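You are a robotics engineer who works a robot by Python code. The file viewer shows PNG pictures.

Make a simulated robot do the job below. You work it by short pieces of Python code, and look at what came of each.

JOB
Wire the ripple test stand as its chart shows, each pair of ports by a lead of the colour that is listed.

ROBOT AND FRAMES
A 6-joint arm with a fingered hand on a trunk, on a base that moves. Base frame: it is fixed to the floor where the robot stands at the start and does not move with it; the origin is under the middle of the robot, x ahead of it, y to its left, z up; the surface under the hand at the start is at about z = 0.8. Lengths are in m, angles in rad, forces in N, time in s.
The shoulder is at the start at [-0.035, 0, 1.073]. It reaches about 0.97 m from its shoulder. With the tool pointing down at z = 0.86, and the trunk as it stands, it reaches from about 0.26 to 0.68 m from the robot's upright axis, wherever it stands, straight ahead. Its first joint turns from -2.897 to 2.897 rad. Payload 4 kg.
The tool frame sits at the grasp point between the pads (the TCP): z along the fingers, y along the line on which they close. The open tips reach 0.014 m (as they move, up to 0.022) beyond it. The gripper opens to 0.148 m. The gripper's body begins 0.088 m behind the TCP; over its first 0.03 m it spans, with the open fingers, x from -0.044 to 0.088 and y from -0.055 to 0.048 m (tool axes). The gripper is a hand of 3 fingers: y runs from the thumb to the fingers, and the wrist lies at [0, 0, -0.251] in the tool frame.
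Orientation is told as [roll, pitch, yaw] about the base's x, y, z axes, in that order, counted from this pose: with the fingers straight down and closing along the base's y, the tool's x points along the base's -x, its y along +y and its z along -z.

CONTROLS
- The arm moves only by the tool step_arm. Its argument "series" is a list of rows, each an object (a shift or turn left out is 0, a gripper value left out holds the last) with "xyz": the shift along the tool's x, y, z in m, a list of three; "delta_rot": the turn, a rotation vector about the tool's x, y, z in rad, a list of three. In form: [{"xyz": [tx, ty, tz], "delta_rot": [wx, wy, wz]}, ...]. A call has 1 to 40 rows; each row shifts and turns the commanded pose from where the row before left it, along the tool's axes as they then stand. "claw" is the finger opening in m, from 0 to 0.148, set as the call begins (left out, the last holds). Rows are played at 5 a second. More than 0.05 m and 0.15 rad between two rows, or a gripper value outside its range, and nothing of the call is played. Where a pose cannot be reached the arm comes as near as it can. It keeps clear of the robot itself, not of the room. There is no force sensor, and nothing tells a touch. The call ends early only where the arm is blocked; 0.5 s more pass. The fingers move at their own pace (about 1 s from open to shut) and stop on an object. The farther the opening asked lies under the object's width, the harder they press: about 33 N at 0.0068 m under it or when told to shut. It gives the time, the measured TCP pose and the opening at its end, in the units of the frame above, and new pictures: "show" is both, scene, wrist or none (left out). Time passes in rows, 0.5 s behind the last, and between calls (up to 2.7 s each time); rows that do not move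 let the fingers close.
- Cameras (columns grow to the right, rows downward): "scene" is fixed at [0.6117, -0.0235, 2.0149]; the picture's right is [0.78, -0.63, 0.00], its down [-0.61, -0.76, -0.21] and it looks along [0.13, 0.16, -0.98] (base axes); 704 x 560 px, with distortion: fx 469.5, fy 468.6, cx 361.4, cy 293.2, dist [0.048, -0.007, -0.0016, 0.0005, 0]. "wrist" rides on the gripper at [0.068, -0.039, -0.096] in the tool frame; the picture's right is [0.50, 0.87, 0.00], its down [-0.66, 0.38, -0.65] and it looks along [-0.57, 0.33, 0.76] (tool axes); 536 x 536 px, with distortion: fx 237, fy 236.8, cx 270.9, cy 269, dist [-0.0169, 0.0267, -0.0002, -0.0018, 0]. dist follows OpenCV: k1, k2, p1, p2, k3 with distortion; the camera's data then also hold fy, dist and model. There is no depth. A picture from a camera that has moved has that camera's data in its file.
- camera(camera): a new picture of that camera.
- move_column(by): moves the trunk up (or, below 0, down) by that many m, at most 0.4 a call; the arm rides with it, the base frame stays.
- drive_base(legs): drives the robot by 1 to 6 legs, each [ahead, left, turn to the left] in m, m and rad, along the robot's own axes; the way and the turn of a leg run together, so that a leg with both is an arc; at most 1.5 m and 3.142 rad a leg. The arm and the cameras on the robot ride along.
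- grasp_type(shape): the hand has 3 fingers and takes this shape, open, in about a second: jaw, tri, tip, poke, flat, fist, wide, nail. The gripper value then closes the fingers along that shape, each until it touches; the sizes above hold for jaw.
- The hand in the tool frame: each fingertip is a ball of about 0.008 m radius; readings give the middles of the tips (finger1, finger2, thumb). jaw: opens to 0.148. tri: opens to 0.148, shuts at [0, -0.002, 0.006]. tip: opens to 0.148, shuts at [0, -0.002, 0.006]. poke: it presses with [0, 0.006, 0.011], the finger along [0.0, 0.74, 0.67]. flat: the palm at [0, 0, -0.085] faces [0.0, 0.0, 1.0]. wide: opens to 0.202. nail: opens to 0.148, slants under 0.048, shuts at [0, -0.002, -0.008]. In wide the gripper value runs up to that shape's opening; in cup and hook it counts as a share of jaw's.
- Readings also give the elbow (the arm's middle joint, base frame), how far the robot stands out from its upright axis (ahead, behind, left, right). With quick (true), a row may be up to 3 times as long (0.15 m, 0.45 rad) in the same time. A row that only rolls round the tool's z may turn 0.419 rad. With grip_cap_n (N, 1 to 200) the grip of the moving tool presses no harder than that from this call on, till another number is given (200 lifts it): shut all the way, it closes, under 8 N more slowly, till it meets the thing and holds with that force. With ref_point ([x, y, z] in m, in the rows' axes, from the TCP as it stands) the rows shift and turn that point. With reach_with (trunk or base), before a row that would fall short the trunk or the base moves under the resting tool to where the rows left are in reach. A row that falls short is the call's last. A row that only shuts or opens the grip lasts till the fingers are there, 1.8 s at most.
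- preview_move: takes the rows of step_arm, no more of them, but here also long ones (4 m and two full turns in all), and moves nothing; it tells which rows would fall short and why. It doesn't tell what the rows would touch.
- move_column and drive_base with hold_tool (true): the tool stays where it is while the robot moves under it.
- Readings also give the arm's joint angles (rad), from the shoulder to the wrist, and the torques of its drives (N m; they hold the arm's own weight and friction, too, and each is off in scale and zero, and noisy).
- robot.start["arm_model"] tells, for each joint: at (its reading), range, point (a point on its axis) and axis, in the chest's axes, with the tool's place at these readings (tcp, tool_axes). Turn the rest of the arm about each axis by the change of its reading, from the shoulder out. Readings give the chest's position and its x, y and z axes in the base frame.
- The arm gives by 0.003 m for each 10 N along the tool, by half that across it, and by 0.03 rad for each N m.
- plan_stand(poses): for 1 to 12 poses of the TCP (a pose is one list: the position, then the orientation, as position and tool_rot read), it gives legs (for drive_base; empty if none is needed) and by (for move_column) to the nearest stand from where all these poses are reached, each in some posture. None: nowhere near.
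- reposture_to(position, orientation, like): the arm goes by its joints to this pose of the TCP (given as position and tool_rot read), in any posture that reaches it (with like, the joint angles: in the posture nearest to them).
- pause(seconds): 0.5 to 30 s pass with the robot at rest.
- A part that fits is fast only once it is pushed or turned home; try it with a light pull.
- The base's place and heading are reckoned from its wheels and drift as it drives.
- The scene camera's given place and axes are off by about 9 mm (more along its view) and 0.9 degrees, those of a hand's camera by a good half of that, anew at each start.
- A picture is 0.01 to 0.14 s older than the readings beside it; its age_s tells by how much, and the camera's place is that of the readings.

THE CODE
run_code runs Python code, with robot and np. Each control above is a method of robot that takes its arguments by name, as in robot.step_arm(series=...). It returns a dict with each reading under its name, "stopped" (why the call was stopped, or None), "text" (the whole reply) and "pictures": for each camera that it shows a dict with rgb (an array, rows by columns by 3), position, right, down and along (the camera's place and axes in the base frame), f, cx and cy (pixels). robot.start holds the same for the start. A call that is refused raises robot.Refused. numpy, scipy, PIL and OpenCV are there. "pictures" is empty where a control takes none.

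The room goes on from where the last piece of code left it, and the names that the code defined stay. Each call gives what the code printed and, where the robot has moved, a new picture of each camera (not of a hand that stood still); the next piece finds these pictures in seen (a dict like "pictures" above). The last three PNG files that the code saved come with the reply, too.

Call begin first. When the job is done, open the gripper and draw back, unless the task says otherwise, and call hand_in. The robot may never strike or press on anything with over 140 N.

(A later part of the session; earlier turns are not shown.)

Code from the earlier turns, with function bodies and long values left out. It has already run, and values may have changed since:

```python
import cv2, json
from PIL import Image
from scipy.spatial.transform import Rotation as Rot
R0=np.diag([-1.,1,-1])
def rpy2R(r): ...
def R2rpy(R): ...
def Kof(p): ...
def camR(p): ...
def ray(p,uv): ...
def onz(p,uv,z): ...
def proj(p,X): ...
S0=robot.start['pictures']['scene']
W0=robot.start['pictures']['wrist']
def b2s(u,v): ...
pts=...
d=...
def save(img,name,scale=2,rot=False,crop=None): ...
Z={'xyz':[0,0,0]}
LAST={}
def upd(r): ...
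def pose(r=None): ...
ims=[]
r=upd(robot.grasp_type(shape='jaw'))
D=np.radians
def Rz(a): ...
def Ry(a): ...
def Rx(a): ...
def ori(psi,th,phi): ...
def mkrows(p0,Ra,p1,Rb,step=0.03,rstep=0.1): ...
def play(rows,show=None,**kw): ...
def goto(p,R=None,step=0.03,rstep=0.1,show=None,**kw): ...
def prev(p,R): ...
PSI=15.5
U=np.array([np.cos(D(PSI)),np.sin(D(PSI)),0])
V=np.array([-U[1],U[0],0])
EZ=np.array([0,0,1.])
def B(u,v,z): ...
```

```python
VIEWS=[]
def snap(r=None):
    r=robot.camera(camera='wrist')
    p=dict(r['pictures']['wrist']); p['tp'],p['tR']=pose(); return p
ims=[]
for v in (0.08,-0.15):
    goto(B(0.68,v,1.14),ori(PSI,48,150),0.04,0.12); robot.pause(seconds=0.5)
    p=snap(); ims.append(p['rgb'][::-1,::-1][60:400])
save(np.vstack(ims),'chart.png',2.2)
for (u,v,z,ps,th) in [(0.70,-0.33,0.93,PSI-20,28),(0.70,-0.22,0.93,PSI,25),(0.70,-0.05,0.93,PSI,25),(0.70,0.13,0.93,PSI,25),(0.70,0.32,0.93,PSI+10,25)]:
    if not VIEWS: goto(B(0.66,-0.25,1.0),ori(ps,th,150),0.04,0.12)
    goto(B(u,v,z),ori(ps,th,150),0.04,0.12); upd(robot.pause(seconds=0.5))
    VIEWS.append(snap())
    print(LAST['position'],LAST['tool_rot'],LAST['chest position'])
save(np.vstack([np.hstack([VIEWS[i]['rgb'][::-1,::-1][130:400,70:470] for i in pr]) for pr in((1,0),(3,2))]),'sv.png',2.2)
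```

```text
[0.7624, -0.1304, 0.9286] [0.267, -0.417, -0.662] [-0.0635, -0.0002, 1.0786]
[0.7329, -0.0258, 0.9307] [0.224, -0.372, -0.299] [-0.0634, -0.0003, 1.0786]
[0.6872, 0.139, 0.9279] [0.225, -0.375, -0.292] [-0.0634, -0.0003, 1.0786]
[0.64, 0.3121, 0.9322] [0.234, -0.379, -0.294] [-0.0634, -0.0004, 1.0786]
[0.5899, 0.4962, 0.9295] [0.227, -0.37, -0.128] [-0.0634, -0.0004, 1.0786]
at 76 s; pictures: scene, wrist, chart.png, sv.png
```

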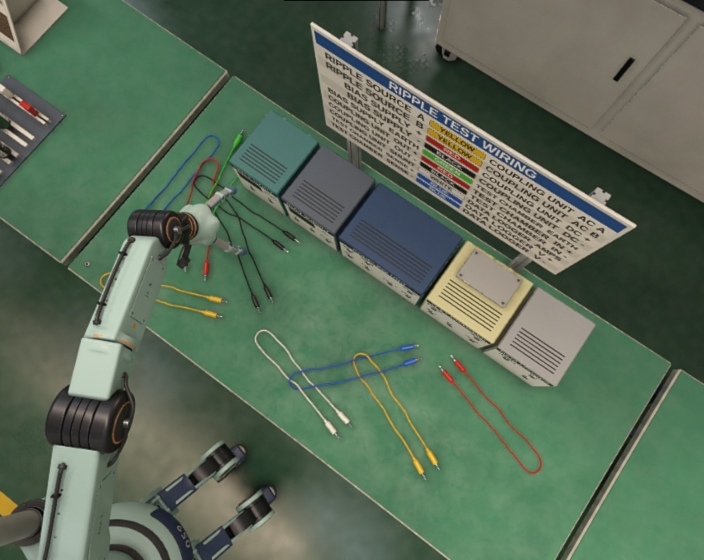

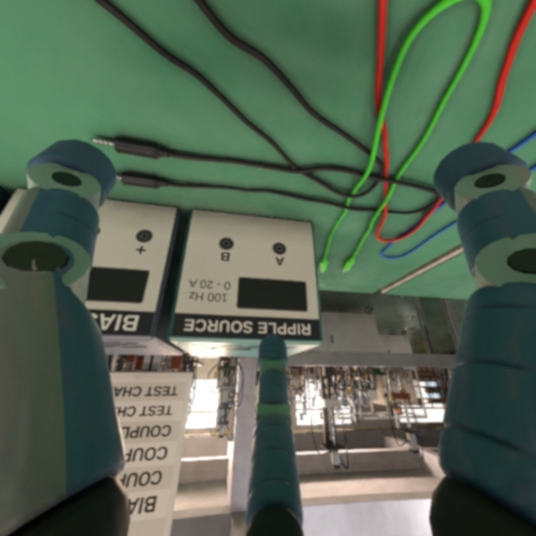

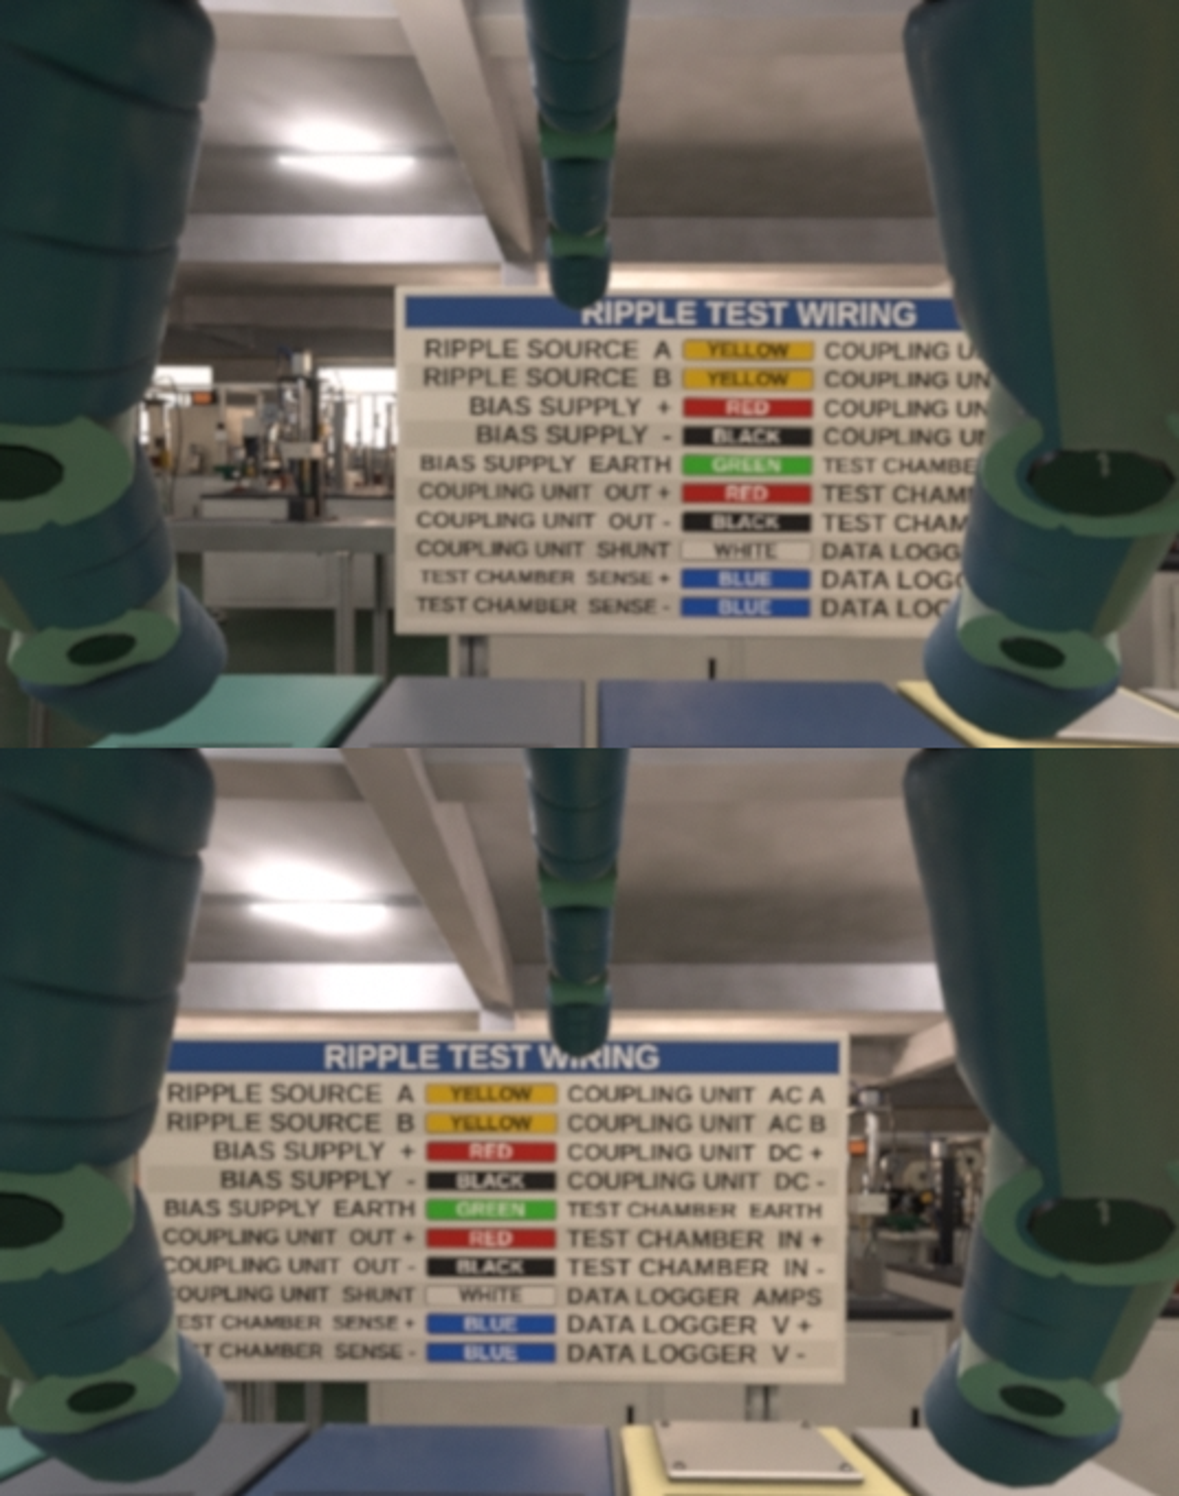

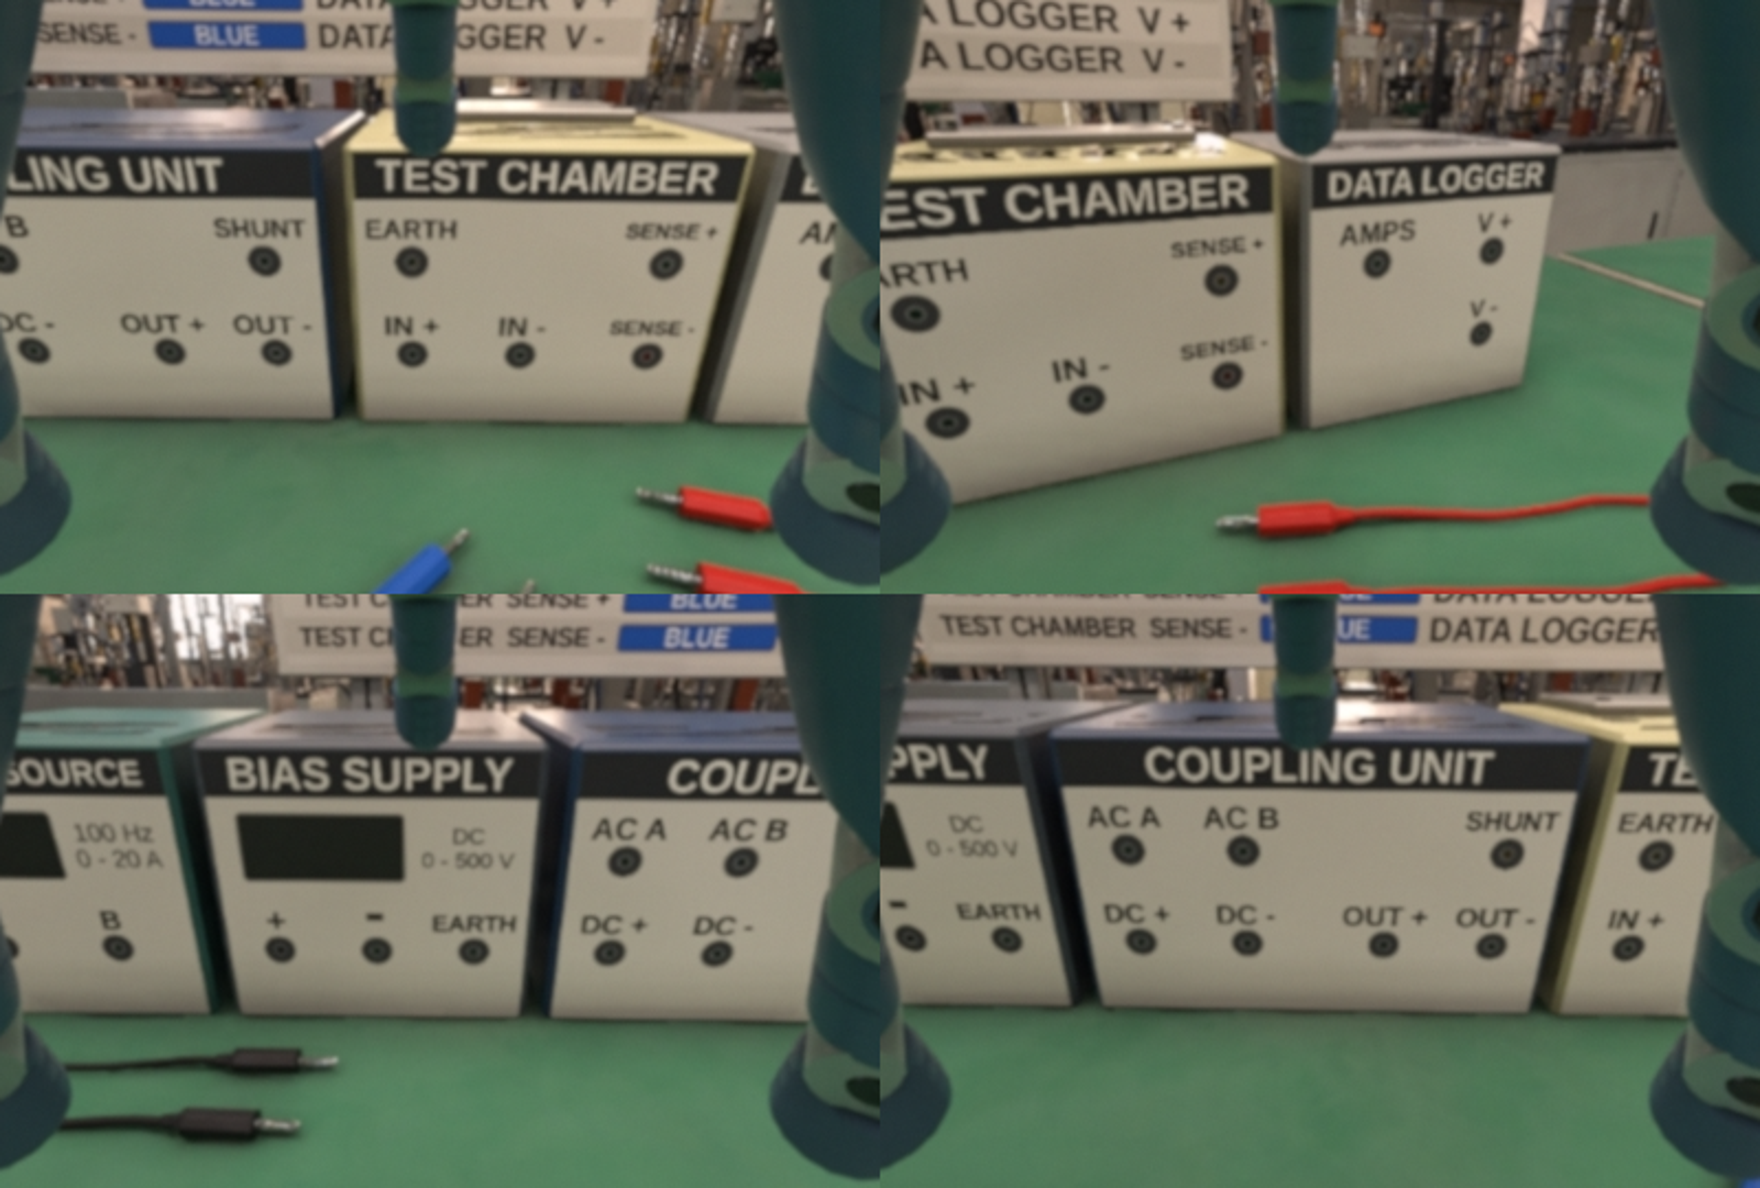

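```python
def onplane(p,uv,P0,n):
    o,d=ray(p,uv); return o+d*((P0-o)@n)/(d@n)
def tob(X): return np.array([X@U,X@V,X[2]])
def sv(i,x,y):
    ox={1:0,0:880,3:0,2:880}[i]; oy={1:0,0:0,3:594,2:594}[i]
    return (535-(70+(x-ox+.5)/2.2-.5),535-(130+(y-oy+.5)/2.2-.5))
obs0={'RS_A':[(4,(279,248))],'RS_B':[(4,(226,243)),(3,sv(3,118,947))],'BS_+':[(4,(144,236)),(3,sv(3,280,949))],'BS_-':[(3,sv(3,376,950)),(2,sv(2,910,938))],
'BS_E':[(3,sv(3,473,951)),(2,sv(2,1006,939))],'AC_A':[(3,sv(3,624,860)),(2,sv(2,1128,849))],'AC_B':[(3,sv(3,741,861)),(2,sv(2,1243,850))],
'DC_+':[(3,sv(3,609,952)),(2,sv(2,1141,941))],'DC_-':[(3,sv(3,716,953)),(2,sv(2,1247,942)),(1,sv(1,34,350))],'OUT+':[(2,sv(2,1383,944)),(1,sv(1,170,351))],
'OUT-':[(2,sv(2,1491,945)),(1,sv(1,276,352))],'SHUNT':[(2,sv(2,1507,854)),(1,sv(1,264,261))],'TC_E':[(2,sv(2,1655,855)),(1,sv(1,411,262)),(0,sv(0,915,314))],
'IN_+':[(2,sv(2,1628,947)),(1,sv(1,412,353)),(0,sv(0,947,422))],'IN_-':[(1,sv(1,519,354)),(0,sv(0,1086,398))],'SEN+':[(1,sv(1,666,264)),(0,sv(0,1220,280))],
'SEN-':[(1,sv(1,647,355)),(0,sv(0,1226,375))],'AMPS':[(0,sv(0,1376,262))],'V_+':[(0,sv(0,1491,250))],'V_-':[(0,sv(0,1480,333))]}
def tri(rs):
    A=np.zeros((3,3));b=np.zeros(3)
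    for o,d in rs:
        M=np.eye(3)-np.outer(d,d);A+=M;b+=M@o
    return np.linalg.solve(A,b)
PORT={}
for k,l in obs0.items():
    t=tob(tri([ray(VIEWS[i],uv) for i,uv in l])) if len(l)>1 else None
    PORT[k]=np.mean([onplane(VIEWS[i],uv,B(0.86,0,0),U) for i,uv in l],0)
    print(k,t,tob(PORT[k]))
for p in VIEWS:
    print(p['tR'].T@(p['position']-p['tp']), Rot.from_matrix(p['tR'].T@camR(p)).as_rotvec())
```

```text
RS_A None [0.86   0.3594 0.8293]
RS_B [0.8228 0.2921 0.8514] [0.86   0.3038 0.83  ]
BS_+ [0.8225 0.2077 0.8509] [0.86   0.206  0.8292]
BS_- [0.8238 0.1581 0.8509] [0.86   0.176  0.8303]
BS_E [0.8228 0.108  0.851 ] [0.86   0.1184 0.8298]
AC_A [0.8226 0.0377 0.9007] [0.86   0.0371 0.8872]
AC_B [ 0.8212 -0.0171  0.9008] [ 0.86   -0.0269  0.8868]
DC_+ [0.8225 0.038  0.8506] [0.86   0.0373 0.829 ]
DC_- [ 0.8223 -0.0168  0.8508] [ 0.86   -0.0125  0.8291]
OUT+ [ 0.8232 -0.0864  0.8503] [ 0.86   -0.0791  0.8292]
OUT- [ 0.8226 -0.1416  0.8503] [ 0.86   -0.143   0.8288]
SHUNT [ 0.8225 -0.1418  0.9   ] [ 0.86   -0.1432  0.8864]
TC_E [ 0.8201 -0.2105  0.9005] [ 0.86   -0.2146  0.8863]
IN_+ [ 0.8198 -0.2104  0.8511] [ 0.86   -0.2146  0.8282]
IN_- [ 0.8119 -0.2649  0.8555] [ 0.86   -0.2671  0.828 ]
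SEN+ [ 0.8094 -0.3272  0.9037] [ 0.86   -0.344   0.8856]
SEN- [ 0.8091 -0.3268  0.8564] [ 0.86   -0.3437  0.8272]
AMPS None [ 0.86   -0.4303  0.8858]
V_+ None [ 0.86   -0.5139  0.8849]
V_- None [ 0.86   -0.5135  0.8255]
[ 0.0684 -0.0382 -0.0972] [-0.6438 -0.3733  0.9996]
[ 0.0674 -0.0375 -0.0964] [-0.6473 -0.3725  1.0002]
[ 0.0668 -0.0366 -0.0967] [-0.6449 -0.3718  0.9999]
[ 0.0682 -0.0373 -0.0965] [-0.6437 -0.375   1.0031]
[ 0.0674 -0.0381 -0.0961] [-0.6455 -0.3715  1.001 ]
at 76 s; pictures: none, as the robot has not moved
```

```python
pv={'RS_A':(.347,.851),'RS_B':(.292,.851),'BS_+':(.208,.851),'BS_-':(.158,.851),'BS_E':(.108,.851),'AC_A':(.038,.901),'AC_B':(-.017,.901),'DC_+':(.038,.851),'DC_-':(-.017,.851),
'OUT+':(-.0865,.851),'OUT-':(-.1416,.851),'SHUNT':(-.1416,.901),'TC_E':(-.2105,.901),'IN_+':(-.2105,.851),'IN_-':(-.2655,.851),'SEN+':(-.33,.901),'SEN-':(-.33,.851)}
PORT={k:B(.8222,v,z) for k,(v,z) in pv.items()}
for k in('AMPS','V_+','V_-'):
    i,uv=obs0[k][0]; PORT[k]=onplane(VIEWS[i],uv,B(.821,0,0),U)
def rect(p,C,ex,ey,hx,hy,res):
    xs=np.arange(-hx,hx+res/2,res);ys=np.arange(-hy,hy+res/2,res)
    gx,gy=np.meshgrid(xs,ys)
    X=C+gx.reshape(-1,1)*ex+gy.reshape(-1,1)*ey
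    uv=projf(p,X).astype(np.float32).reshape(len(ys),len(xs),2)
    return cv2.remap(p['rgb'],uv[...,0],uv[...,1],cv2.INTER_CUBIC,borderMode=cv2.BORDER_CONSTANT)
def projc(p,c):
    z=np.maximum(c[:,2],1e-4);x=c[:,0]/z;y=c[:,1]/z;r2=x*x+y*y;k1,k2,p1,p2,k3=p['dist']
    f=1+k1*r2+k2*r2*r2+k3*r2**3
    xd=x*f+2*p1*x*y+p2*(r2+2*x*x);yd=y*f+p1*(r2+2*y*y)+2*p2*x*y
    return np.stack([p['f']*xd+p['cx'],p['fy']*yd+p['cy']],1)
def projf(p,X): return projc(p,(np.atleast_2d(X)-p['position'])@camR(p))
def detport(p,C,search=0.007,Vv=None,RD=0.0072):
    Vv=V if Vv is None else Vv
    uv=projf(p,C)[0]
    if (C-p['position'])@p['along']<0.03 or uv.min()<15 or uv.max()>520: return None
    res=0.0004;h=0.0104
    n=int(round(h/res));g=np.arange(-n,n+1)*res;gx,gy=np.meshgrid(g,g);rr=np.hypot(gx,gy)
    T=np.clip((rr-RD)/0.002+.5,0,1).astype(np.float32)
    m=int(round(search/res))
    im=rect(p,C,-Vv,-EZ,(n+m)*res,(n+m)*res,res).astype(np.float32).mean(2)
    sc=cv2.matchTemplate(im,T,cv2.TM_CCOEFF_NORMED);j,i=np.unravel_index(sc.argmax(),sc.shape)
    if sc.max()<0.8: return None
    C=C-Vv*(i-m)*res-EZ*(j-m)*res
    for it in range(4):
        im=rect(p,C,-Vv,-EZ,n*res,n*res,res).astype(np.float32).mean(2)
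        ring=(rr>0.0094)&(rr<0.0104);bg=np.median(im[ring]);dk=np.median(im[rr<0.005])
        if bg<70 or np.percentile(im[ring],3)<0.72*bg or dk>0.65*bg: return None
        w=np.clip((0.85*bg-im)/(0.85*bg-0.55*bg),0,1)*(rr<0.0098)
        C=C-Vv*(w*gx).sum()/w.sum()-EZ*(w*gy).sum()/w.sum()
    return projf(p,C)[0],np.sqrt(w.sum()/np.pi)*res,C
for i,p in enumerate(VIEWS):
    print(i,{k:round(d[1]*1000,1) for k,C in PORT.items() if (d:=detport(p,C))})
rng=np.random.default_rng(1)
seq=[(0.69,0.28,0.89,15,10,150),(0.69,0.22,0.90,-10,15,150),(0.70,0.15,0.88,25,5,150),(0.66,0.12,0.96,15,10,170),(0.70,0.08,0.89,15,20,125),(0.70,0.02,0.88,-15,15,150),
(0.70,-0.03,0.88,40,15,150),(0.62,-0.05,0.90,15,25,150),(0.70,-0.08,0.95,15,5,150),(0.70,-0.10,0.90,15,35,190),(0.70,-0.14,0.90,15,35,110),(0.70,-0.18,0.88,-10,25,150),(0.70,-0.24,0.89,35,25,150),(0.70,-0.30,0.89,0,30,150),(0.69,-0.38,0.90,-10,35,150)]
for (u,v,z,ps,th,ph) in seq:
    goto(B(u,v,z),ori(ps,th,ph),0.04,0.12); upd(robot.pause(seconds=0.5))
    p=snap();VIEWS.append(p)
    print(len(VIEWS)-1,[k for k,C in PORT.items() if detport(p,C)])
```

```text
0 {'TC_E': np.float32(8.0), 'IN_+': np.float32(7.9), 'IN_-': np.float32(7.9), 'SEN+': np.float32(8.0), 'SEN-': np.float32(7.9), 'AMPS': np.float32(7.9), 'V_+': np.float32(7.8), 'V_-': np.float32(7.7)}
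1 {'DC_-': np.float32(7.8), 'OUT+': np.float32(7.8), 'OUT-': np.float32(7.8), 'SHUNT': np.float32(7.8), 'TC_E': np.float32(7.9), 'IN_+': np.float32(7.8), 'IN_-': np.float32(7.8), 'SEN+': np.float32(7.9), 'SEN-': np.float32(7.9)}
2 {'BS_-': np.float32(7.7), 'BS_E': np.float32(7.7), 'AC_A': np.float32(7.9), 'AC_B': np.float32(7.8), 'DC_+': np.float32(7.8), 'DC_-': np.float32(7.7), 'OUT+': np.float32(7.7), 'OUT-': np.float32(7.8), 'SHUNT': np.float32(7.8), 'TC_E': np.float32(7.9), 'IN_+': np.float32(7.8)}
3 {'RS_B': np.float32(7.7), 'BS_+': np.float32(7.8), 'BS_-': np.float32(7.8), 'BS_E': np.float32(7.8), 'AC_A': np.float32(7.9), 'AC_B': np.float32(7.9), 'DC_+': np.float32(7.9), 'DC_-': np.float32(7.8)}
4 {'RS_A': np.float32(7.7), 'RS_B': np.float32(7.8), 'BS_+': np.float32(7.9)}
goto err [0.0019 0.0138 0.0107] 0.099
5 ['RS_A', 'RS_B', 'BS_+', 'BS_-']
6 ['RS_B', 'BS_+', 'BS_-', 'BS_E', 'AC_A', 'AC_B', 'DC_+', 'DC_-', 'OUT+']
goto err [-0.0031  0.0066  0.0014] 0.069
7 ['RS_A', 'RS_B', 'BS_+', 'BS_-', 'BS_E', 'DC_+']
8 ['RS_A', 'RS_B', 'BS_+', 'BS_-', 'BS_E', 'AC_A', 'DC_+', 'DC_-']
goto err [ 0.001  -0.0029 -0.0009] 0.003
9 ['BS_-', 'BS_E', 'AC_B', 'DC_+', 'DC_-', 'OUT+', 'OUT-', 'SHUNT', 'IN_+']
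10 ['BS_E', 'AC_A', 'AC_B', 'DC_+', 'DC_-', 'OUT+', 'OUT-', 'SHUNT', 'TC_E', 'IN_+', 'IN_-', 'SEN-']
11 ['BS_+', 'BS_-', 'BS_E', 'AC_B', 'DC_+', 'DC_-', 'OUT+']
12 ['BS_+', 'BS_-', 'BS_E', 'AC_A', 'AC_B', 'DC_+', 'DC_-', 'OUT+', 'OUT-', 'SHUNT', 'TC_E', 'IN_+', 'IN_-']
goto err [-0.0034 -0.0015  0.0003] 0.008
13 ['BS_E', 'AC_A', 'AC_B', 'DC_+', 'DC_-', 'OUT+', 'OUT-', 'SHUNT', 'TC_E', 'IN_+', 'IN_-']
14 ['RS_A', 'RS_B', 'BS_+', 'BS_-', 'BS_E', 'AC_A', 'AC_B', 'DC_+', 'DC_-', 'OUT+', 'OUT-', 'SHUNT']
15 ['OUT+', 'OUT-', 'SHUNT', 'TC_E', 'IN_+', 'IN_-', 'SEN+', 'SEN-', 'AMPS', 'V_+', 'V_-']
16 ['OUT+', 'OUT-', 'SHUNT', 'TC_E', 'IN_+', 'IN_-', 'SEN+', 'SEN-', 'AMPS', 'V_+', 'V_-']
17 ['AC_A', 'AC_B', 'DC_+', 'DC_-', 'OUT+', 'OUT-', 'SHUNT', 'TC_E', 'IN_+', 'IN_-', 'SEN+', 'SEN-']
18 ['TC_E', 'IN_+', 'IN_-', 'SEN+', 'SEN-', 'AMPS', 'V_+', 'V_-']
19 ['SEN+', 'SEN-', 'AMPS', 'V_+', 'V_-']
at 107 s; pictures: scene, wrist
```

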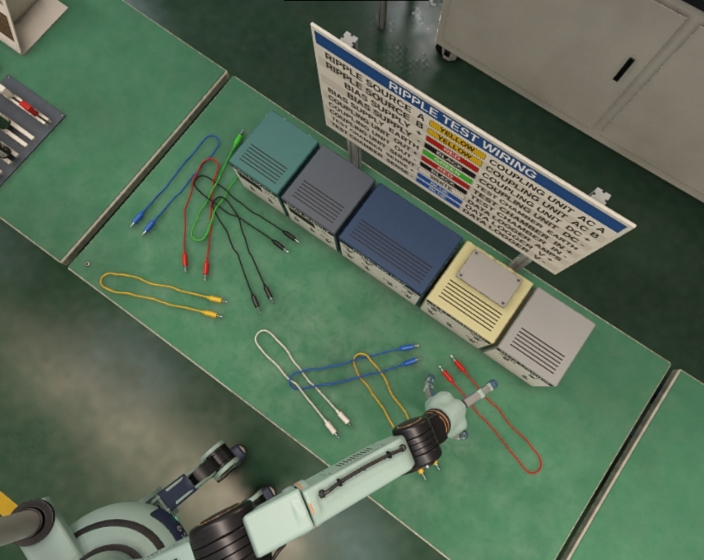

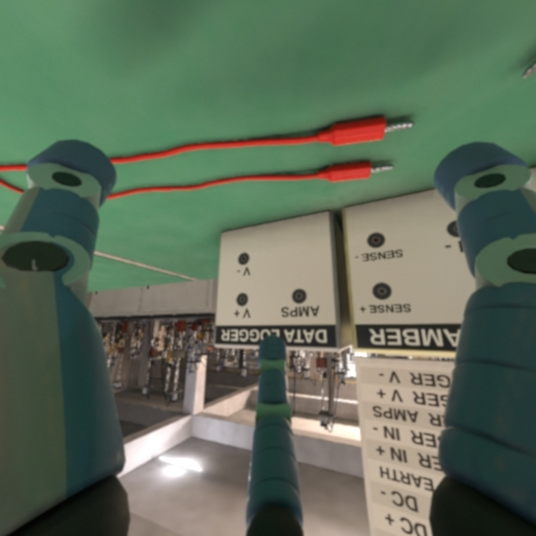

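```python
from scipy.optimize import least_squares
names=list(PORT)
OBS=[(i,j,d[0]) for i,p in enumerate(VIEWS) for j,k in enumerate(names) if (d:=detport(p,PORT[k]))]
ct=np.mean([p['tR'].T@(p['position']-p['tp']) for p in VIEWS],0); cR=Rot.from_matrix([p['tR'].T@camR(p) for p in VIEWS]).mean().as_matrix()
print(ct,np.std([p['tR'].T@(p['position']-p['tp']) for p in VIEWS],0),np.std([Rot.from_matrix(cR.T@p['tR'].T@camR(p)).as_rotvec() for p in VIEWS],0))
def tcp_from_cam(p):
    R=Rot.from_matrix(camR(p)@cR.T).as_matrix(); return p['position']-R@ct,R
def runBA(mode):
    poses=[]
    for p in VIEWS:
        a=(p['tp'],p['tR']);b=tcp_from_cam(p)
        poses.append(a if mode==0 else b if mode==1 else ((a[0]+b[0])/2,Rot.from_matrix([a[1],b[1]]).mean().as_matrix()))
    nV=len(VIEWS);oi=np.array([o[0] for o in OBS]);oj=np.array([o[1] for o in OBS]);ouv=np.array([o[2] for o in OBS])
    P0=np.array([PORT[k] for k in names]);tp=np.array([q[0] for q in poses]);tR=np.array([q[1] for q in poses])
    def f(x,full=False):
        t=ct+x[:3];Rc=cR@Rot.from_rotvec(x[3:6]).as_matrix();P=P0+x[6:66].reshape(-1,3);e=x[66:].reshape(-1,6)
        R=Rot.from_rotvec(e[:,3:]).as_matrix()@tR;T=tp+e[:,:3]
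        Xt=np.einsum('nji,nj->ni',R[oi],P[oj]-T[oi]);c=(Xt-t)@Rc
        r=projc(VIEWS[0],c)-ouv
        if full: return t,Rc,P,e,r
        return np.r_[r.ravel()/0.15,e[:,:3].ravel()/0.0004,e[:,3:].ravel()/0.002,x[:3]/0.004,x[3:6]/0.01]
    s=least_squares(f,np.zeros(66+6*nV),loss='soft_l1',x_scale=0.001)
    t,Rc,P,e,r=f(s.x,True);sd=np.sqrt(np.diag(np.linalg.inv(s.jac.T@s.jac)))
    print(mode,'cost',round(s.cost,1),'rms',r.std(),'e',e.std(0)*1000,'\n cam',s.x[:6]*1000,'sd',sd[:6]*1000)
    return t,Rc,P
res=[runBA(m) for m in(0,1,2)]
for k,P in zip(names,res[2][2]): print(k,tob(P))
```

```text
[ 0.0673 -0.0382 -0.0964] [0.0007 0.001  0.0008] [0.0011 0.0017 0.0015]
0 cost 32.2 rms 0.028617947907974693 e [0.3776 0.3227 0.4509 0.7338 0.8312 1.1152] 
 cam [-4.3332  0.3975  8.8591 -0.3467 -1.2066 -4.9822] sd [0.3899 0.4386 0.8206 1.5348 1.0941 0.8631]
1 cost 38.2 rms 0.026809961080379956 e [0.5206 0.4439 0.3758 0.8051 0.9349 1.0723] 
 cam [-4.4699  1.6468  8.3544  0.7043 -0.9336 -4.4063] sd [0.4741 0.533  1.0923 1.5708 1.1833 0.9068]
2 cost 20.0 rms 0.024347769332008332 e [0.265  0.2237 0.2953 0.5464 0.6895 0.6276] 
 cam [-4.414   1.1406  8.5997  0.1699 -1.0653 -4.9601] sd [0.4062 0.429  0.861  1.498  1.0698 0.8321]
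RS_A [0.8324 0.351  0.8442]
RS_B [0.8321 0.2911 0.8442]
BS_+ [0.8315 0.206  0.8441]
BS_- [0.8312 0.1557 0.8442]
BS_E [0.8308 0.1057 0.8442]
AC_A [0.8303 0.0358 0.8943]
AC_B [ 0.8299 -0.0193  0.8943]
DC_+ [0.8303 0.0357 0.8442]
DC_- [ 0.8299 -0.0193  0.8442]
OUT+ [ 0.8293 -0.0893  0.8442]
OUT- [ 0.8289 -0.1443  0.8442]
SHUNT [ 0.8289 -0.1443  0.8943]
TC_E [ 0.8284 -0.214   0.8943]
IN_+ [ 0.8283 -0.2141  0.8442]
IN_- [ 0.828  -0.2691  0.8441]
SEN+ [ 0.8277 -0.3342  0.8942]
SEN- [ 0.8276 -0.3342  0.8441]
AMPS [ 0.8272 -0.4141  0.8941]
V_+ [ 0.8269 -0.4845  0.894 ]
V_- [ 0.8267 -0.4844  0.8439]
at 107 s; pictures: none, as the robot has not moved
```

```python
CT,CR,PP=res[2]
PSI=15.5-np.degrees(np.polyfit(PP@V,PP@U,1)[0]);print(PSI)
U=np.array([np.cos(D(PSI)),np.sin(D(PSI)),0]);V=np.array([-U[1],U[0],0])
UP=float(np.mean(PP@U));print(UP,np.std(PP@U))
PB={k:np.array([UP,P@V,0.8442 if P[2]<0.87 else 0.8942]) for k,P in zip(names,PP)}
PORT={k:B(*b) for k,b in PB.items()}
print({k:round(b[1],4) for k,b in PB.items()})
def setcam(p,T,R):
    p['T'],p['R']=T,R;p['position']=T+R@CT;M=R@CR;p['right'],p['down'],p['along']=M.T;return p
def cal(p):
    b=tcp_from_cam(p);T=(p['tp']+b[0])/2;R=Rot.from_matrix([p['tR'],b[1]]).mean().as_matrix()
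    return setcam(dict(p),T,R)
def snap():
    r=robot.camera(camera='wrist');p=dict(r['pictures']['wrist']);p['tp'],p['tR']=pose();return cal(p)
VW=[cal(p) for p in VIEWS]
def wait(s=0.5): return upd(robot.pause(seconds=s))
goto(B(0.62,-0.25,0.95),ori(0,10,150),0.04,0.12)
PV=[]
for (x,y,z,ps,th) in [(0.52,-0.04,0.87,0,-5),(0.52,-0.02,0.86,-60,0),(0.50,-0.03,0.86,50,10)]:
    goto([x,y,z],ori(ps,th,150),0.04,0.12);wait();PV.append(snap())
ims=[rect(p,np.array([0.505,-0.035,0.806]),np.array([0,-1.,0]),np.array([-1.,0,0]),0.05,0.05,0.0002) for p in PV]
save(np.hstack(ims),'plug.png',1)
```

```text
15.103243903765383
0.8299810628535844 0.00010588155626869824
{'RS_A': np.float64(0.3567), 'RS_B': np.float64(0.2968), 'BS_+': np.float64(0.2118), 'BS_-': np.float64(0.1615), 'BS_E': np.float64(0.1114), 'AC_A': np.float64(0.0415), 'AC_B': np.float64(-0.0135), 'DC_+': np.float64(0.0415), 'DC_-': np.float64(-0.0135), 'OUT+': np.float64(-0.0835), 'OUT-': np.float64(-0.1386), 'SHUNT': np.float64(-0.1386), 'TC_E': np.float64(-0.2083), 'IN_+': np.float64(-0.2083), 'IN_-': np.float64(-0.2634), 'SEN+': np.float64(-0.3284), 'SEN-': np.float64(-0.3284), 'AMPS': np.float64(-0.4084), 'V_+': np.float64(-0.4788), 'V_-': np.float64(-0.4786)}
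at 117 s; pictures: scene, wrist, plug.png
```

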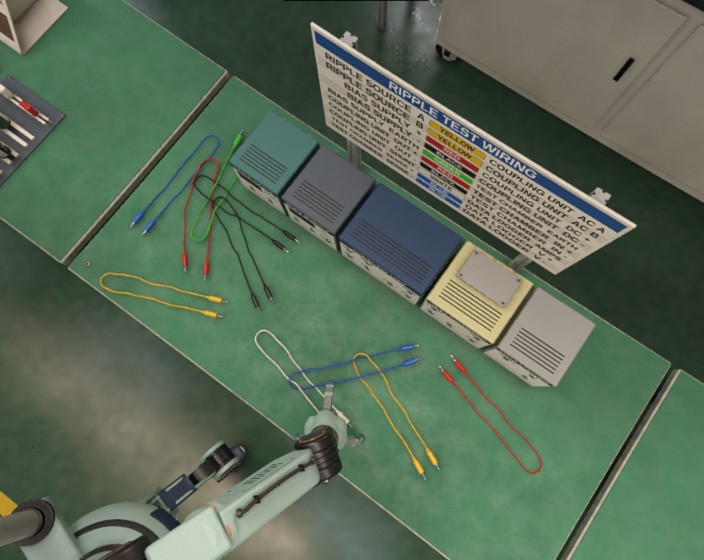

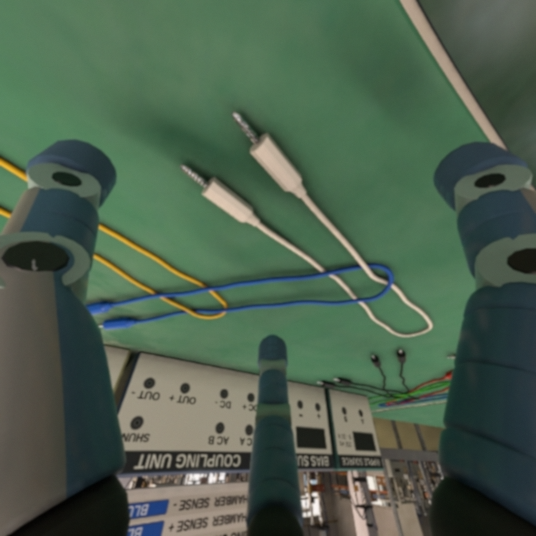

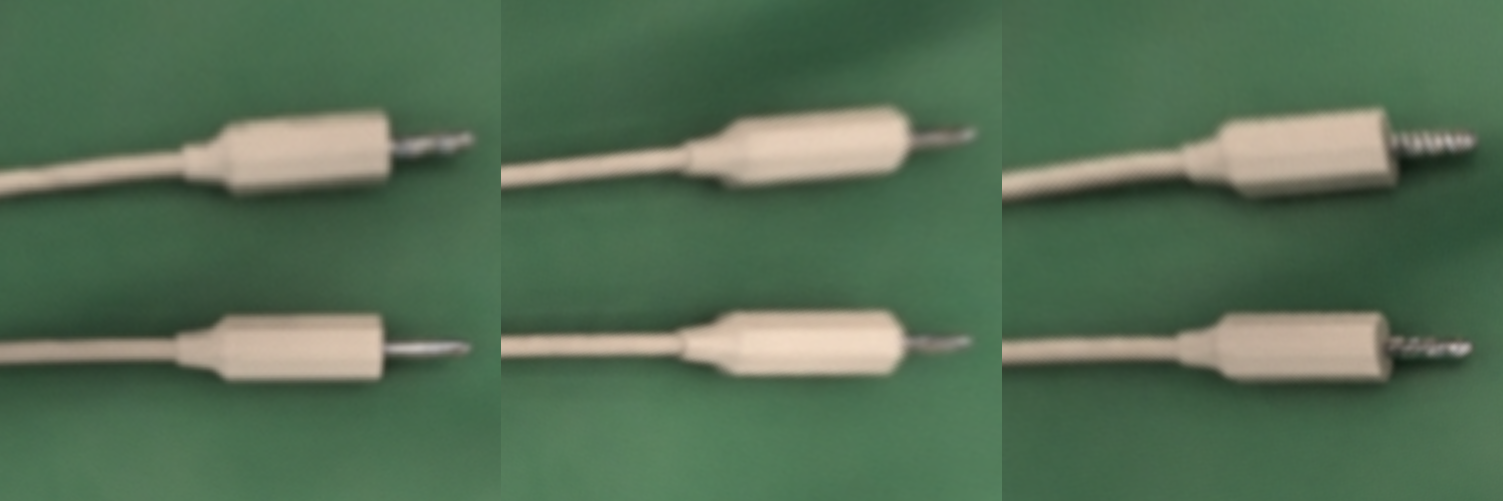

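```python
from scipy.special import ndtr
from scipy.spatial import ConvexHull
def basis(a):
    e1=np.cross(EZ,a) if abs(a[2])<0.95 else np.cross([1.,0,0],a);e1/=np.linalg.norm(e1);return e1,np.cross(a,e1)
ANG=np.linspace(0,2*np.pi,16,endpoint=False)+np.pi/16
def ring(F,a,s,r):
    e1,e2=basis(a);return F+a*s+r*(np.outer(np.cos(ANG),e1)+np.outer(np.sin(ANG),e2))
PARTS={'body':[(0,.00635),(-.032,.00635),(-.035,.0045)],'rel':[(-.034,.0047),(-.0415,.0034)],'pin':[(0,.002),(.0165,.002),(.018,.0009)],'cab':[(-.041,.0022),(-.052,.0022)]}
def poly(p,F,a,part):
    uv=projf(p,np.vstack([ring(F,a,s,r) for s,r in PARTS[part]]));h=ConvexHull(uv);return uv[h.vertices],h.equations
def sdist(p,F,a,part,px):
    eq=poly(p,F,a,part)[1];return (px@eq[:,:2].T+eq[:,2]).max(1)
COL={'blue':(40,85,190),'red':(200,40,30),'yellow':(215,160,30),'white':(215,190,170),'black':(42,36,36),'green':(60,175,40)}
def hd(h,pit=0): return np.array([np.cos(D(h))*np.cos(D(pit)),np.sin(D(h))*np.cos(D(pit)),np.sin(D(pit))])
ZP=0.8058
def featimg(p,col,roi):
    im=p['rgb'].astype(float);q=im[roi]
    g=q[(q[:,1]>1.25*q[:,0])&(q[:,1]>1.1*q[:,2])&(q[:,1]<2.0*q[:,2])]
    b=np.median(g,0) if len(g)>10 else np.array([70,115,80.]);b/=np.linalg.norm(b)
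    Fc=np.array(COL[col],float);n=Fc-(Fc@b)*b;n/=n@n
    return im@n
def fitplug(ps,F,h,col,z=None,search=0.012,freez=False):
    z=ZP if z is None else z
    if isinstance(ps,dict): ps=[ps]
    F=np.array([F[0],F[1],z])
    if search>0:
        p=ps[0];uv=projf(p,F)[0].astype(int);roi=np.zeros(p['rgb'].shape[:2],bool);roi[max(uv[1]-50,0):uv[1]+50,max(uv[0]-50,0):uv[0]+50]=True
        fi=dict(p);fi['rgb']=np.clip(featimg(p,col,roi),0,1).astype(np.float32);best=None;res=0.001
        gx,gy=np.meshgrid(np.arange(-.028,.0281,res),np.arange(-.012,.0121,res));s=gx-0.018
        T=(((s<0)&(s>-.033)&(abs(gy)<.0065))|((s<0)&(s>-.042)&(abs(gy)<.004))|((s<0)&(abs(gy)<.0022))).astype(np.float32)
        for dh in range(-24,25,4):
            a=hd(h+dh);e=np.cross(EZ,a);C=F-hd(h)*0.018;m=int(search/res)
            im=rect(fi,C,a,e,.028+m*res,.012+m*res,res);sc=cv2.matchTemplate(im,T,cv2.TM_CCOEFF);j,i=np.unravel_index(sc.argmax(),sc.shape)
            if best is None or sc.max()>best[0]: best=(sc.max(),C+a*((i-m)*res+0.018)+e*(j-m)*res,h+dh)
        _,F,h=best
    for it in range(2):
        data=[]
        for p in ps:
            a=hd(h);pl=np.vstack([poly(p,F,a,k)[0] for k in('body','rel')]);x0,y0=np.maximum(pl.min(0)-8,0).astype(int);x1,y1=(pl.max(0)+8).astype(int)
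            H,W=p['rgb'].shape[:2];gx,gy=np.meshgrid(np.arange(x0,min(x1,W)),np.arange(y0,min(y1,H)));px=np.c_[gx.ravel(),gy.ravel()].astype(float)
            sd=np.minimum(sdist(p,F,a,'body',px),sdist(p,F,a,'rel',px));m=(sd<5)&(sdist(p,F,a,'pin',px)>1);px=px[m]
            roi=(px[:,1].astype(int),px[:,0].astype(int));f=featimg(p,col,roi)[roi];lv=np.percentile(f[sd[m]<0],40)
            data.append((p,px,np.clip(f/lv,0,1)))
        def rf(x):
            a=hd(h+x[2]);G=F+np.array([x[0],x[1],x[3] if freez else 0])*1e-3
            return np.concatenate([ndtr(-np.min([sdist(p,G,a,k,px) for k in('body','rel','cab')],0)/1.0)-f for p,px,f in data])
        s=least_squares(rf,np.zeros(4),loss='soft_l1',f_scale=0.2,diff_step=None,x_scale=1.0,jac=lambda x:np.array([(rf(x+d)-rf(x-d))/0.1 for d in np.eye(4)*0.05]).T,max_nfev=15)
        F=F+np.array([s.x[0],s.x[1],s.x[3] if freez else 0])*1e-3;h+=s.x[2]
    return F,h,float(np.sqrt(np.mean(s.fun**2)))
def overlay(p,plugs=(),pts=(),c=None,half=60,scale=5,rot=True):
    if c is None: c=projf(p,plugs[0][0])[0]
    x0=int(c[0]-half);y0=int(c[1]-half)
    im=cv2.warpAffine(p['rgb'],np.array([[scale,0,-x0*scale],[0,scale,-y0*scale]],float),(2*half*scale,2*half*scale),flags=cv2.INTER_CUBIC)
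    for F,a in plugs:
        for k in('body','rel','pin'):
            cv2.polylines(im,[np.round((poly(p,F,a,k)[0]-[x0,y0])*scale*16).astype(np.int32)],True,(255,0,255),1,cv2.LINE_AA,4)
    for X in pts:
        q=(projf(p,X)[0]-[x0,y0])*scale;cv2.drawMarker(im,(int(round(q[0])),int(round(q[1]))),(0,255,255),cv2.MARKER_CROSS,9,1)
    return im[::-1,::-1].copy() if rot else im
for F0 in ([0.485,-0.06],[0.526,-0.06]):
    for p in PV: print(fitplug(p,F0,-88,'white'))
    print('all',fitplug(PV,F0,-88,'white',freez=True))
for ph in(30,270):
    print(prev(np.array([0.72,-0.02,0.87]),ori(-23,55,ph))['text'])
```

```text
(array([ 0.4858, -0.0617,  0.8058]), np.float64(-89.39750561889929), 0.09483638341985601)
(array([ 0.4866, -0.0629,  0.8058]), np.float64(-89.67638025289043), 0.09578576369596152)
(array([ 0.486 , -0.0611,  0.8058]), np.float64(-89.46096096327807), 0.11611668828997497)
all (array([ 0.4864, -0.0617,  0.8042]), np.float64(-89.41692209382437), 0.12063424889956358)
(array([ 0.5264, -0.0626,  0.8058]), np.float64(-84.8524420337392), 0.08814513374178715)
(array([ 0.5273, -0.0636,  0.8058]), np.float64(-84.88179945695465), 0.08195389957441097)
(array([ 0.5262, -0.0622,  0.8058]), np.float64(-85.35691215624053), 0.14138619893836618)
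all (array([ 0.5275, -0.0628,  0.804 ]), np.float64(-84.93155848573994), 0.12029633701567889)
every row is in reach
fingertips at the last pose, as now bent (base frame): [[0.769, -0.039, 0.932], [0.676, -0.077, 0.832], [0.731, 0.054, 0.831]]
every row is in reach
fingertips at the last pose, as now bent (base frame): [[0.676, -0.077, 0.832], [0.731, 0.054, 0.831], [0.769, -0.039, 0.932]]
at 117 s; pictures: scene, wrist
```

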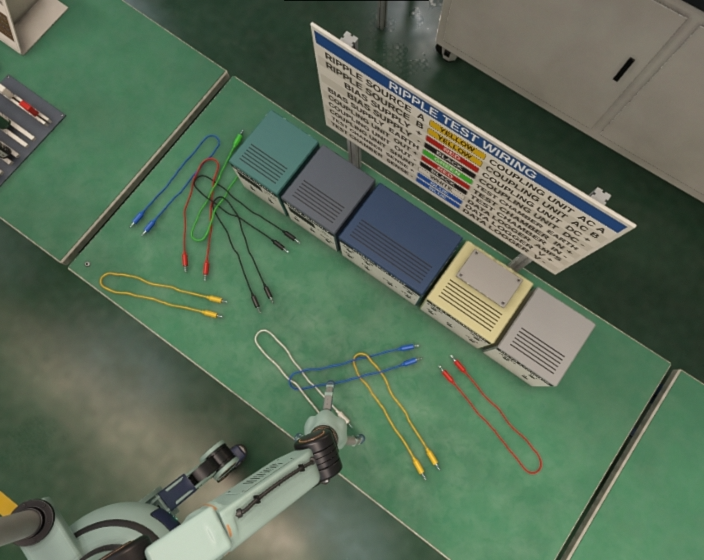

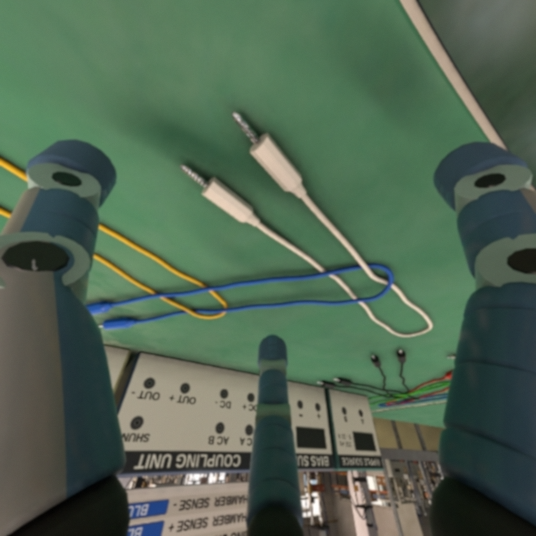

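```python
cn={'blue':'blue','red':'red','blk':'black','yel':'yellow','wh':'white','grn':'green'}
def colof(k): return [c for n,c in cn.items() if k.startswith(n)][0]
W0c=dict(W0);W0c['tp'],W0c['tR']=pose(robot.start);W0c=cal(W0c)
SCN=robot.camera(camera='scene')['pictures']['scene']
pairs=[]
for k,(a,b) in pts.items():
    if k.startswith('blk'): continue
    A=onz(S0,b2s(*a),ZP);Bk=onz(S0,b2s(*b),ZP);d=A-Bk;h=np.degrees(np.arctan2(d[1],d[0]))
    F,h,e=fitplug(S0,A-hd(h)*0.017,h,colof(k),search=0.008)
    G0=F+np.array([-0.018,-0.008,0]);out=[]
    for p in VW+PV+[W0c]:
        uv=projf(p,G0-hd(h)*.015)[0];dist=np.linalg.norm(G0-p['position'])
        if (G0-p['position'])@p['along']>0.05 and 125<uv[0]<425 and 20<uv[1]<320 and (p['position'][2]-0.8)/dist>0.45:
            try: G,g,e2=fitplug(p,G0,h,colof(k),search=0.018)
            except Exception as ex: continue
            if e2<0.15 and abs(g-h)<8: out.append((dist,G))
    if out:
        out.sort(key=lambda t:t[0]);G=out[0][1];pairs.append((projf(S0,F)[0],G));print(k,F,round(h),round(e,2),G-F,len(out),round(out[0][0],2))
```

```text
yelL1 [0.4743 0.3966 0.8058] -53 0.1 [-0.0114 -0.0114  0.    ] 1 0.54
yelL2 [0.4418 0.3721 0.8058] -53 0.09 [-0.0115 -0.0106  0.    ] 1 0.52
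wh1 [ 0.5427 -0.0539  0.8058] -84 0.08 [-0.0164 -0.0082  0.    ] 4 0.16
wh2 [ 0.5022 -0.0541  0.8058] -89 0.07 [-0.0162 -0.0069  0.    ] 4 0.14
blueR1 [ 0.7899 -0.0106  0.8058] -28 0.09 [-0.0151 -0.0104  0.    ] 7 0.19
blueR2 [ 0.7724 -0.0412  0.8058] -19 0.08 [-0.0147 -0.0096  0.    ] 6 0.17
redR1 [ 0.8502 -0.1072  0.8058] 91 0.08 [-0.0188 -0.0069  0.    ] 4 0.22
redR2 [ 0.8096 -0.1089  0.8058] 91 0.08 [-0.0189 -0.0059  0.    ] 5 0.19
at 117 s; pictures: none, as the robot has not moved
```

```python
def scam(x,p):
    q=dict(p);q['position']=S0['position']+x[:3];M=Rot.from_rotvec(x[3:]).as_matrix()@Rot.from_matrix(camR(S0)).as_matrix();q['right'],q['down'],q['along']=M.T;return q
s=least_squares(lambda x:np.r_[np.concatenate([(projf(scam(x,S0),G)[0]-uv)/0.4 for uv,G in pairs]),x[:3]/0.008,x[3:]/0.012],np.zeros(6),x_scale=0.01);SX=s.x;print(SX,s.fun.round(1))
# bench frame <-> odometry frame: X_odo = Rz(BA)@Xb + BT   (bench axes: u,v,z)
BA0=D(PSI);BT0=np.zeros(3)
def scene():
    q=scam(SX,robot.camera(camera='scene')['pictures']['scene'])
    M=Rz(-BA0);q['position']=M@q['position']
    for k in('right','down','along'): q[k]=M@q[k]
    return q   # in bench frame
def topmap(q,name='map.png',u=(0.33,1.08),v=(-0.72,0.72),res=0.001,z=0.806):
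    C=np.array([(u[0]+u[1])/2,(v[0]+v[1])/2,z]);im=rect(q,C,np.array([0,-1.,0]),np.array([-1.,0,0]),(v[1]-v[0])/2,(u[1]-u[0])/2,res).copy()
    for uu in np.arange(np.ceil(u[0]*10),u[1]*10+.01)/10:
        y=int((u[1]-uu)/res);cv2.putText(im,'%.1f'%uu,(2,y+4),0,0.45,(255,255,255),1,cv2.LINE_AA)
        for vv in np.arange(np.ceil(v[0]*10),v[1]*10+.01)/10: cv2.drawMarker(im,(int((v[1]-vv)/res),y),(255,255,255),cv2.MARKER_CROSS,5,1)
    for vv in np.arange(np.ceil(v[0]*10),v[1]*10+.01)/10: cv2.putText(im,'%.1f'%vv,(int((v[1]-vv)/res)-12,im.shape[0]-5),0,0.45,(255,255,255),1,cv2.LINE_AA)
    if name: Image.fromarray(im).save(name)
    return im
q=scam(SX,S0);M=Rz(-BA0);q['position']=M@q['position']
for k in('right','down','along'): q[k]=M@q[k]
Q0=q;topmap(Q0,'map0.png')
PL={}
for k,(a,b) in pts.items():
    A=onz(Q0,b2s(*a),ZP);Bk=onz(Q0,b2s(*b),ZP);d=A-Bk;h=np.degrees(np.arctan2(d[1],d[0]))
    F,h,e=fitplug(Q0,A-hd(h)*0.017,h,colof(k),search=0.008);PL[k]=(F,h);print(k,F[:2],round(h),round(e,2))
```

```text
[-0.0028  0.0015 -0.0092 -0.0079  0.0106 -0.0054] [ 0.7  0.   0.4 -0.  -0.4  1.6 -1.2  0.7  2.3 -0.   2.3 -0.7 -1.6 -0.7 -2.5 -0.9 -0.3  0.2 -1.1 -0.7  0.9 -0.4]
blueL1 [0.5781 0.5708] -179 0.07
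blueL2 [0.5785 0.5311] -180 0.07
redL1 [0.566  0.3865] -137 0.09
redL2 [0.5798 0.3291] -146 0.09
blkA1 [0.7922 0.1872] -90 0.21
blkA2 [0.7512 0.198 ] -99 0.29
blkB1 [0.6259 0.1501] -124 0.29
blkB2 [0.5883 0.1596] -118 0.18
yelL1 [0.5469 0.2516] -68 0.1
yelL2 [0.5094 0.2369] -69 0.09
wh1 [ 0.4933 -0.1968] -100 0.07
wh2 [ 0.4545 -0.1863] -104 0.08
blueR1 [ 0.7408 -0.2201] -43 0.08
blueR2 [ 0.7165 -0.245 ] -34 0.08
yelR1 [ 0.5413 -0.4236] -113 0.09
yelR2 [ 0.5044 -0.409 ] -115 0.08
redR1 [ 0.7734 -0.3283] 76 0.07
redR2 [ 0.7342 -0.3192] 76 0.08
grn1 [0.9394 0.5009] 12 0.11
at 117 s; pictures: map0.png
```

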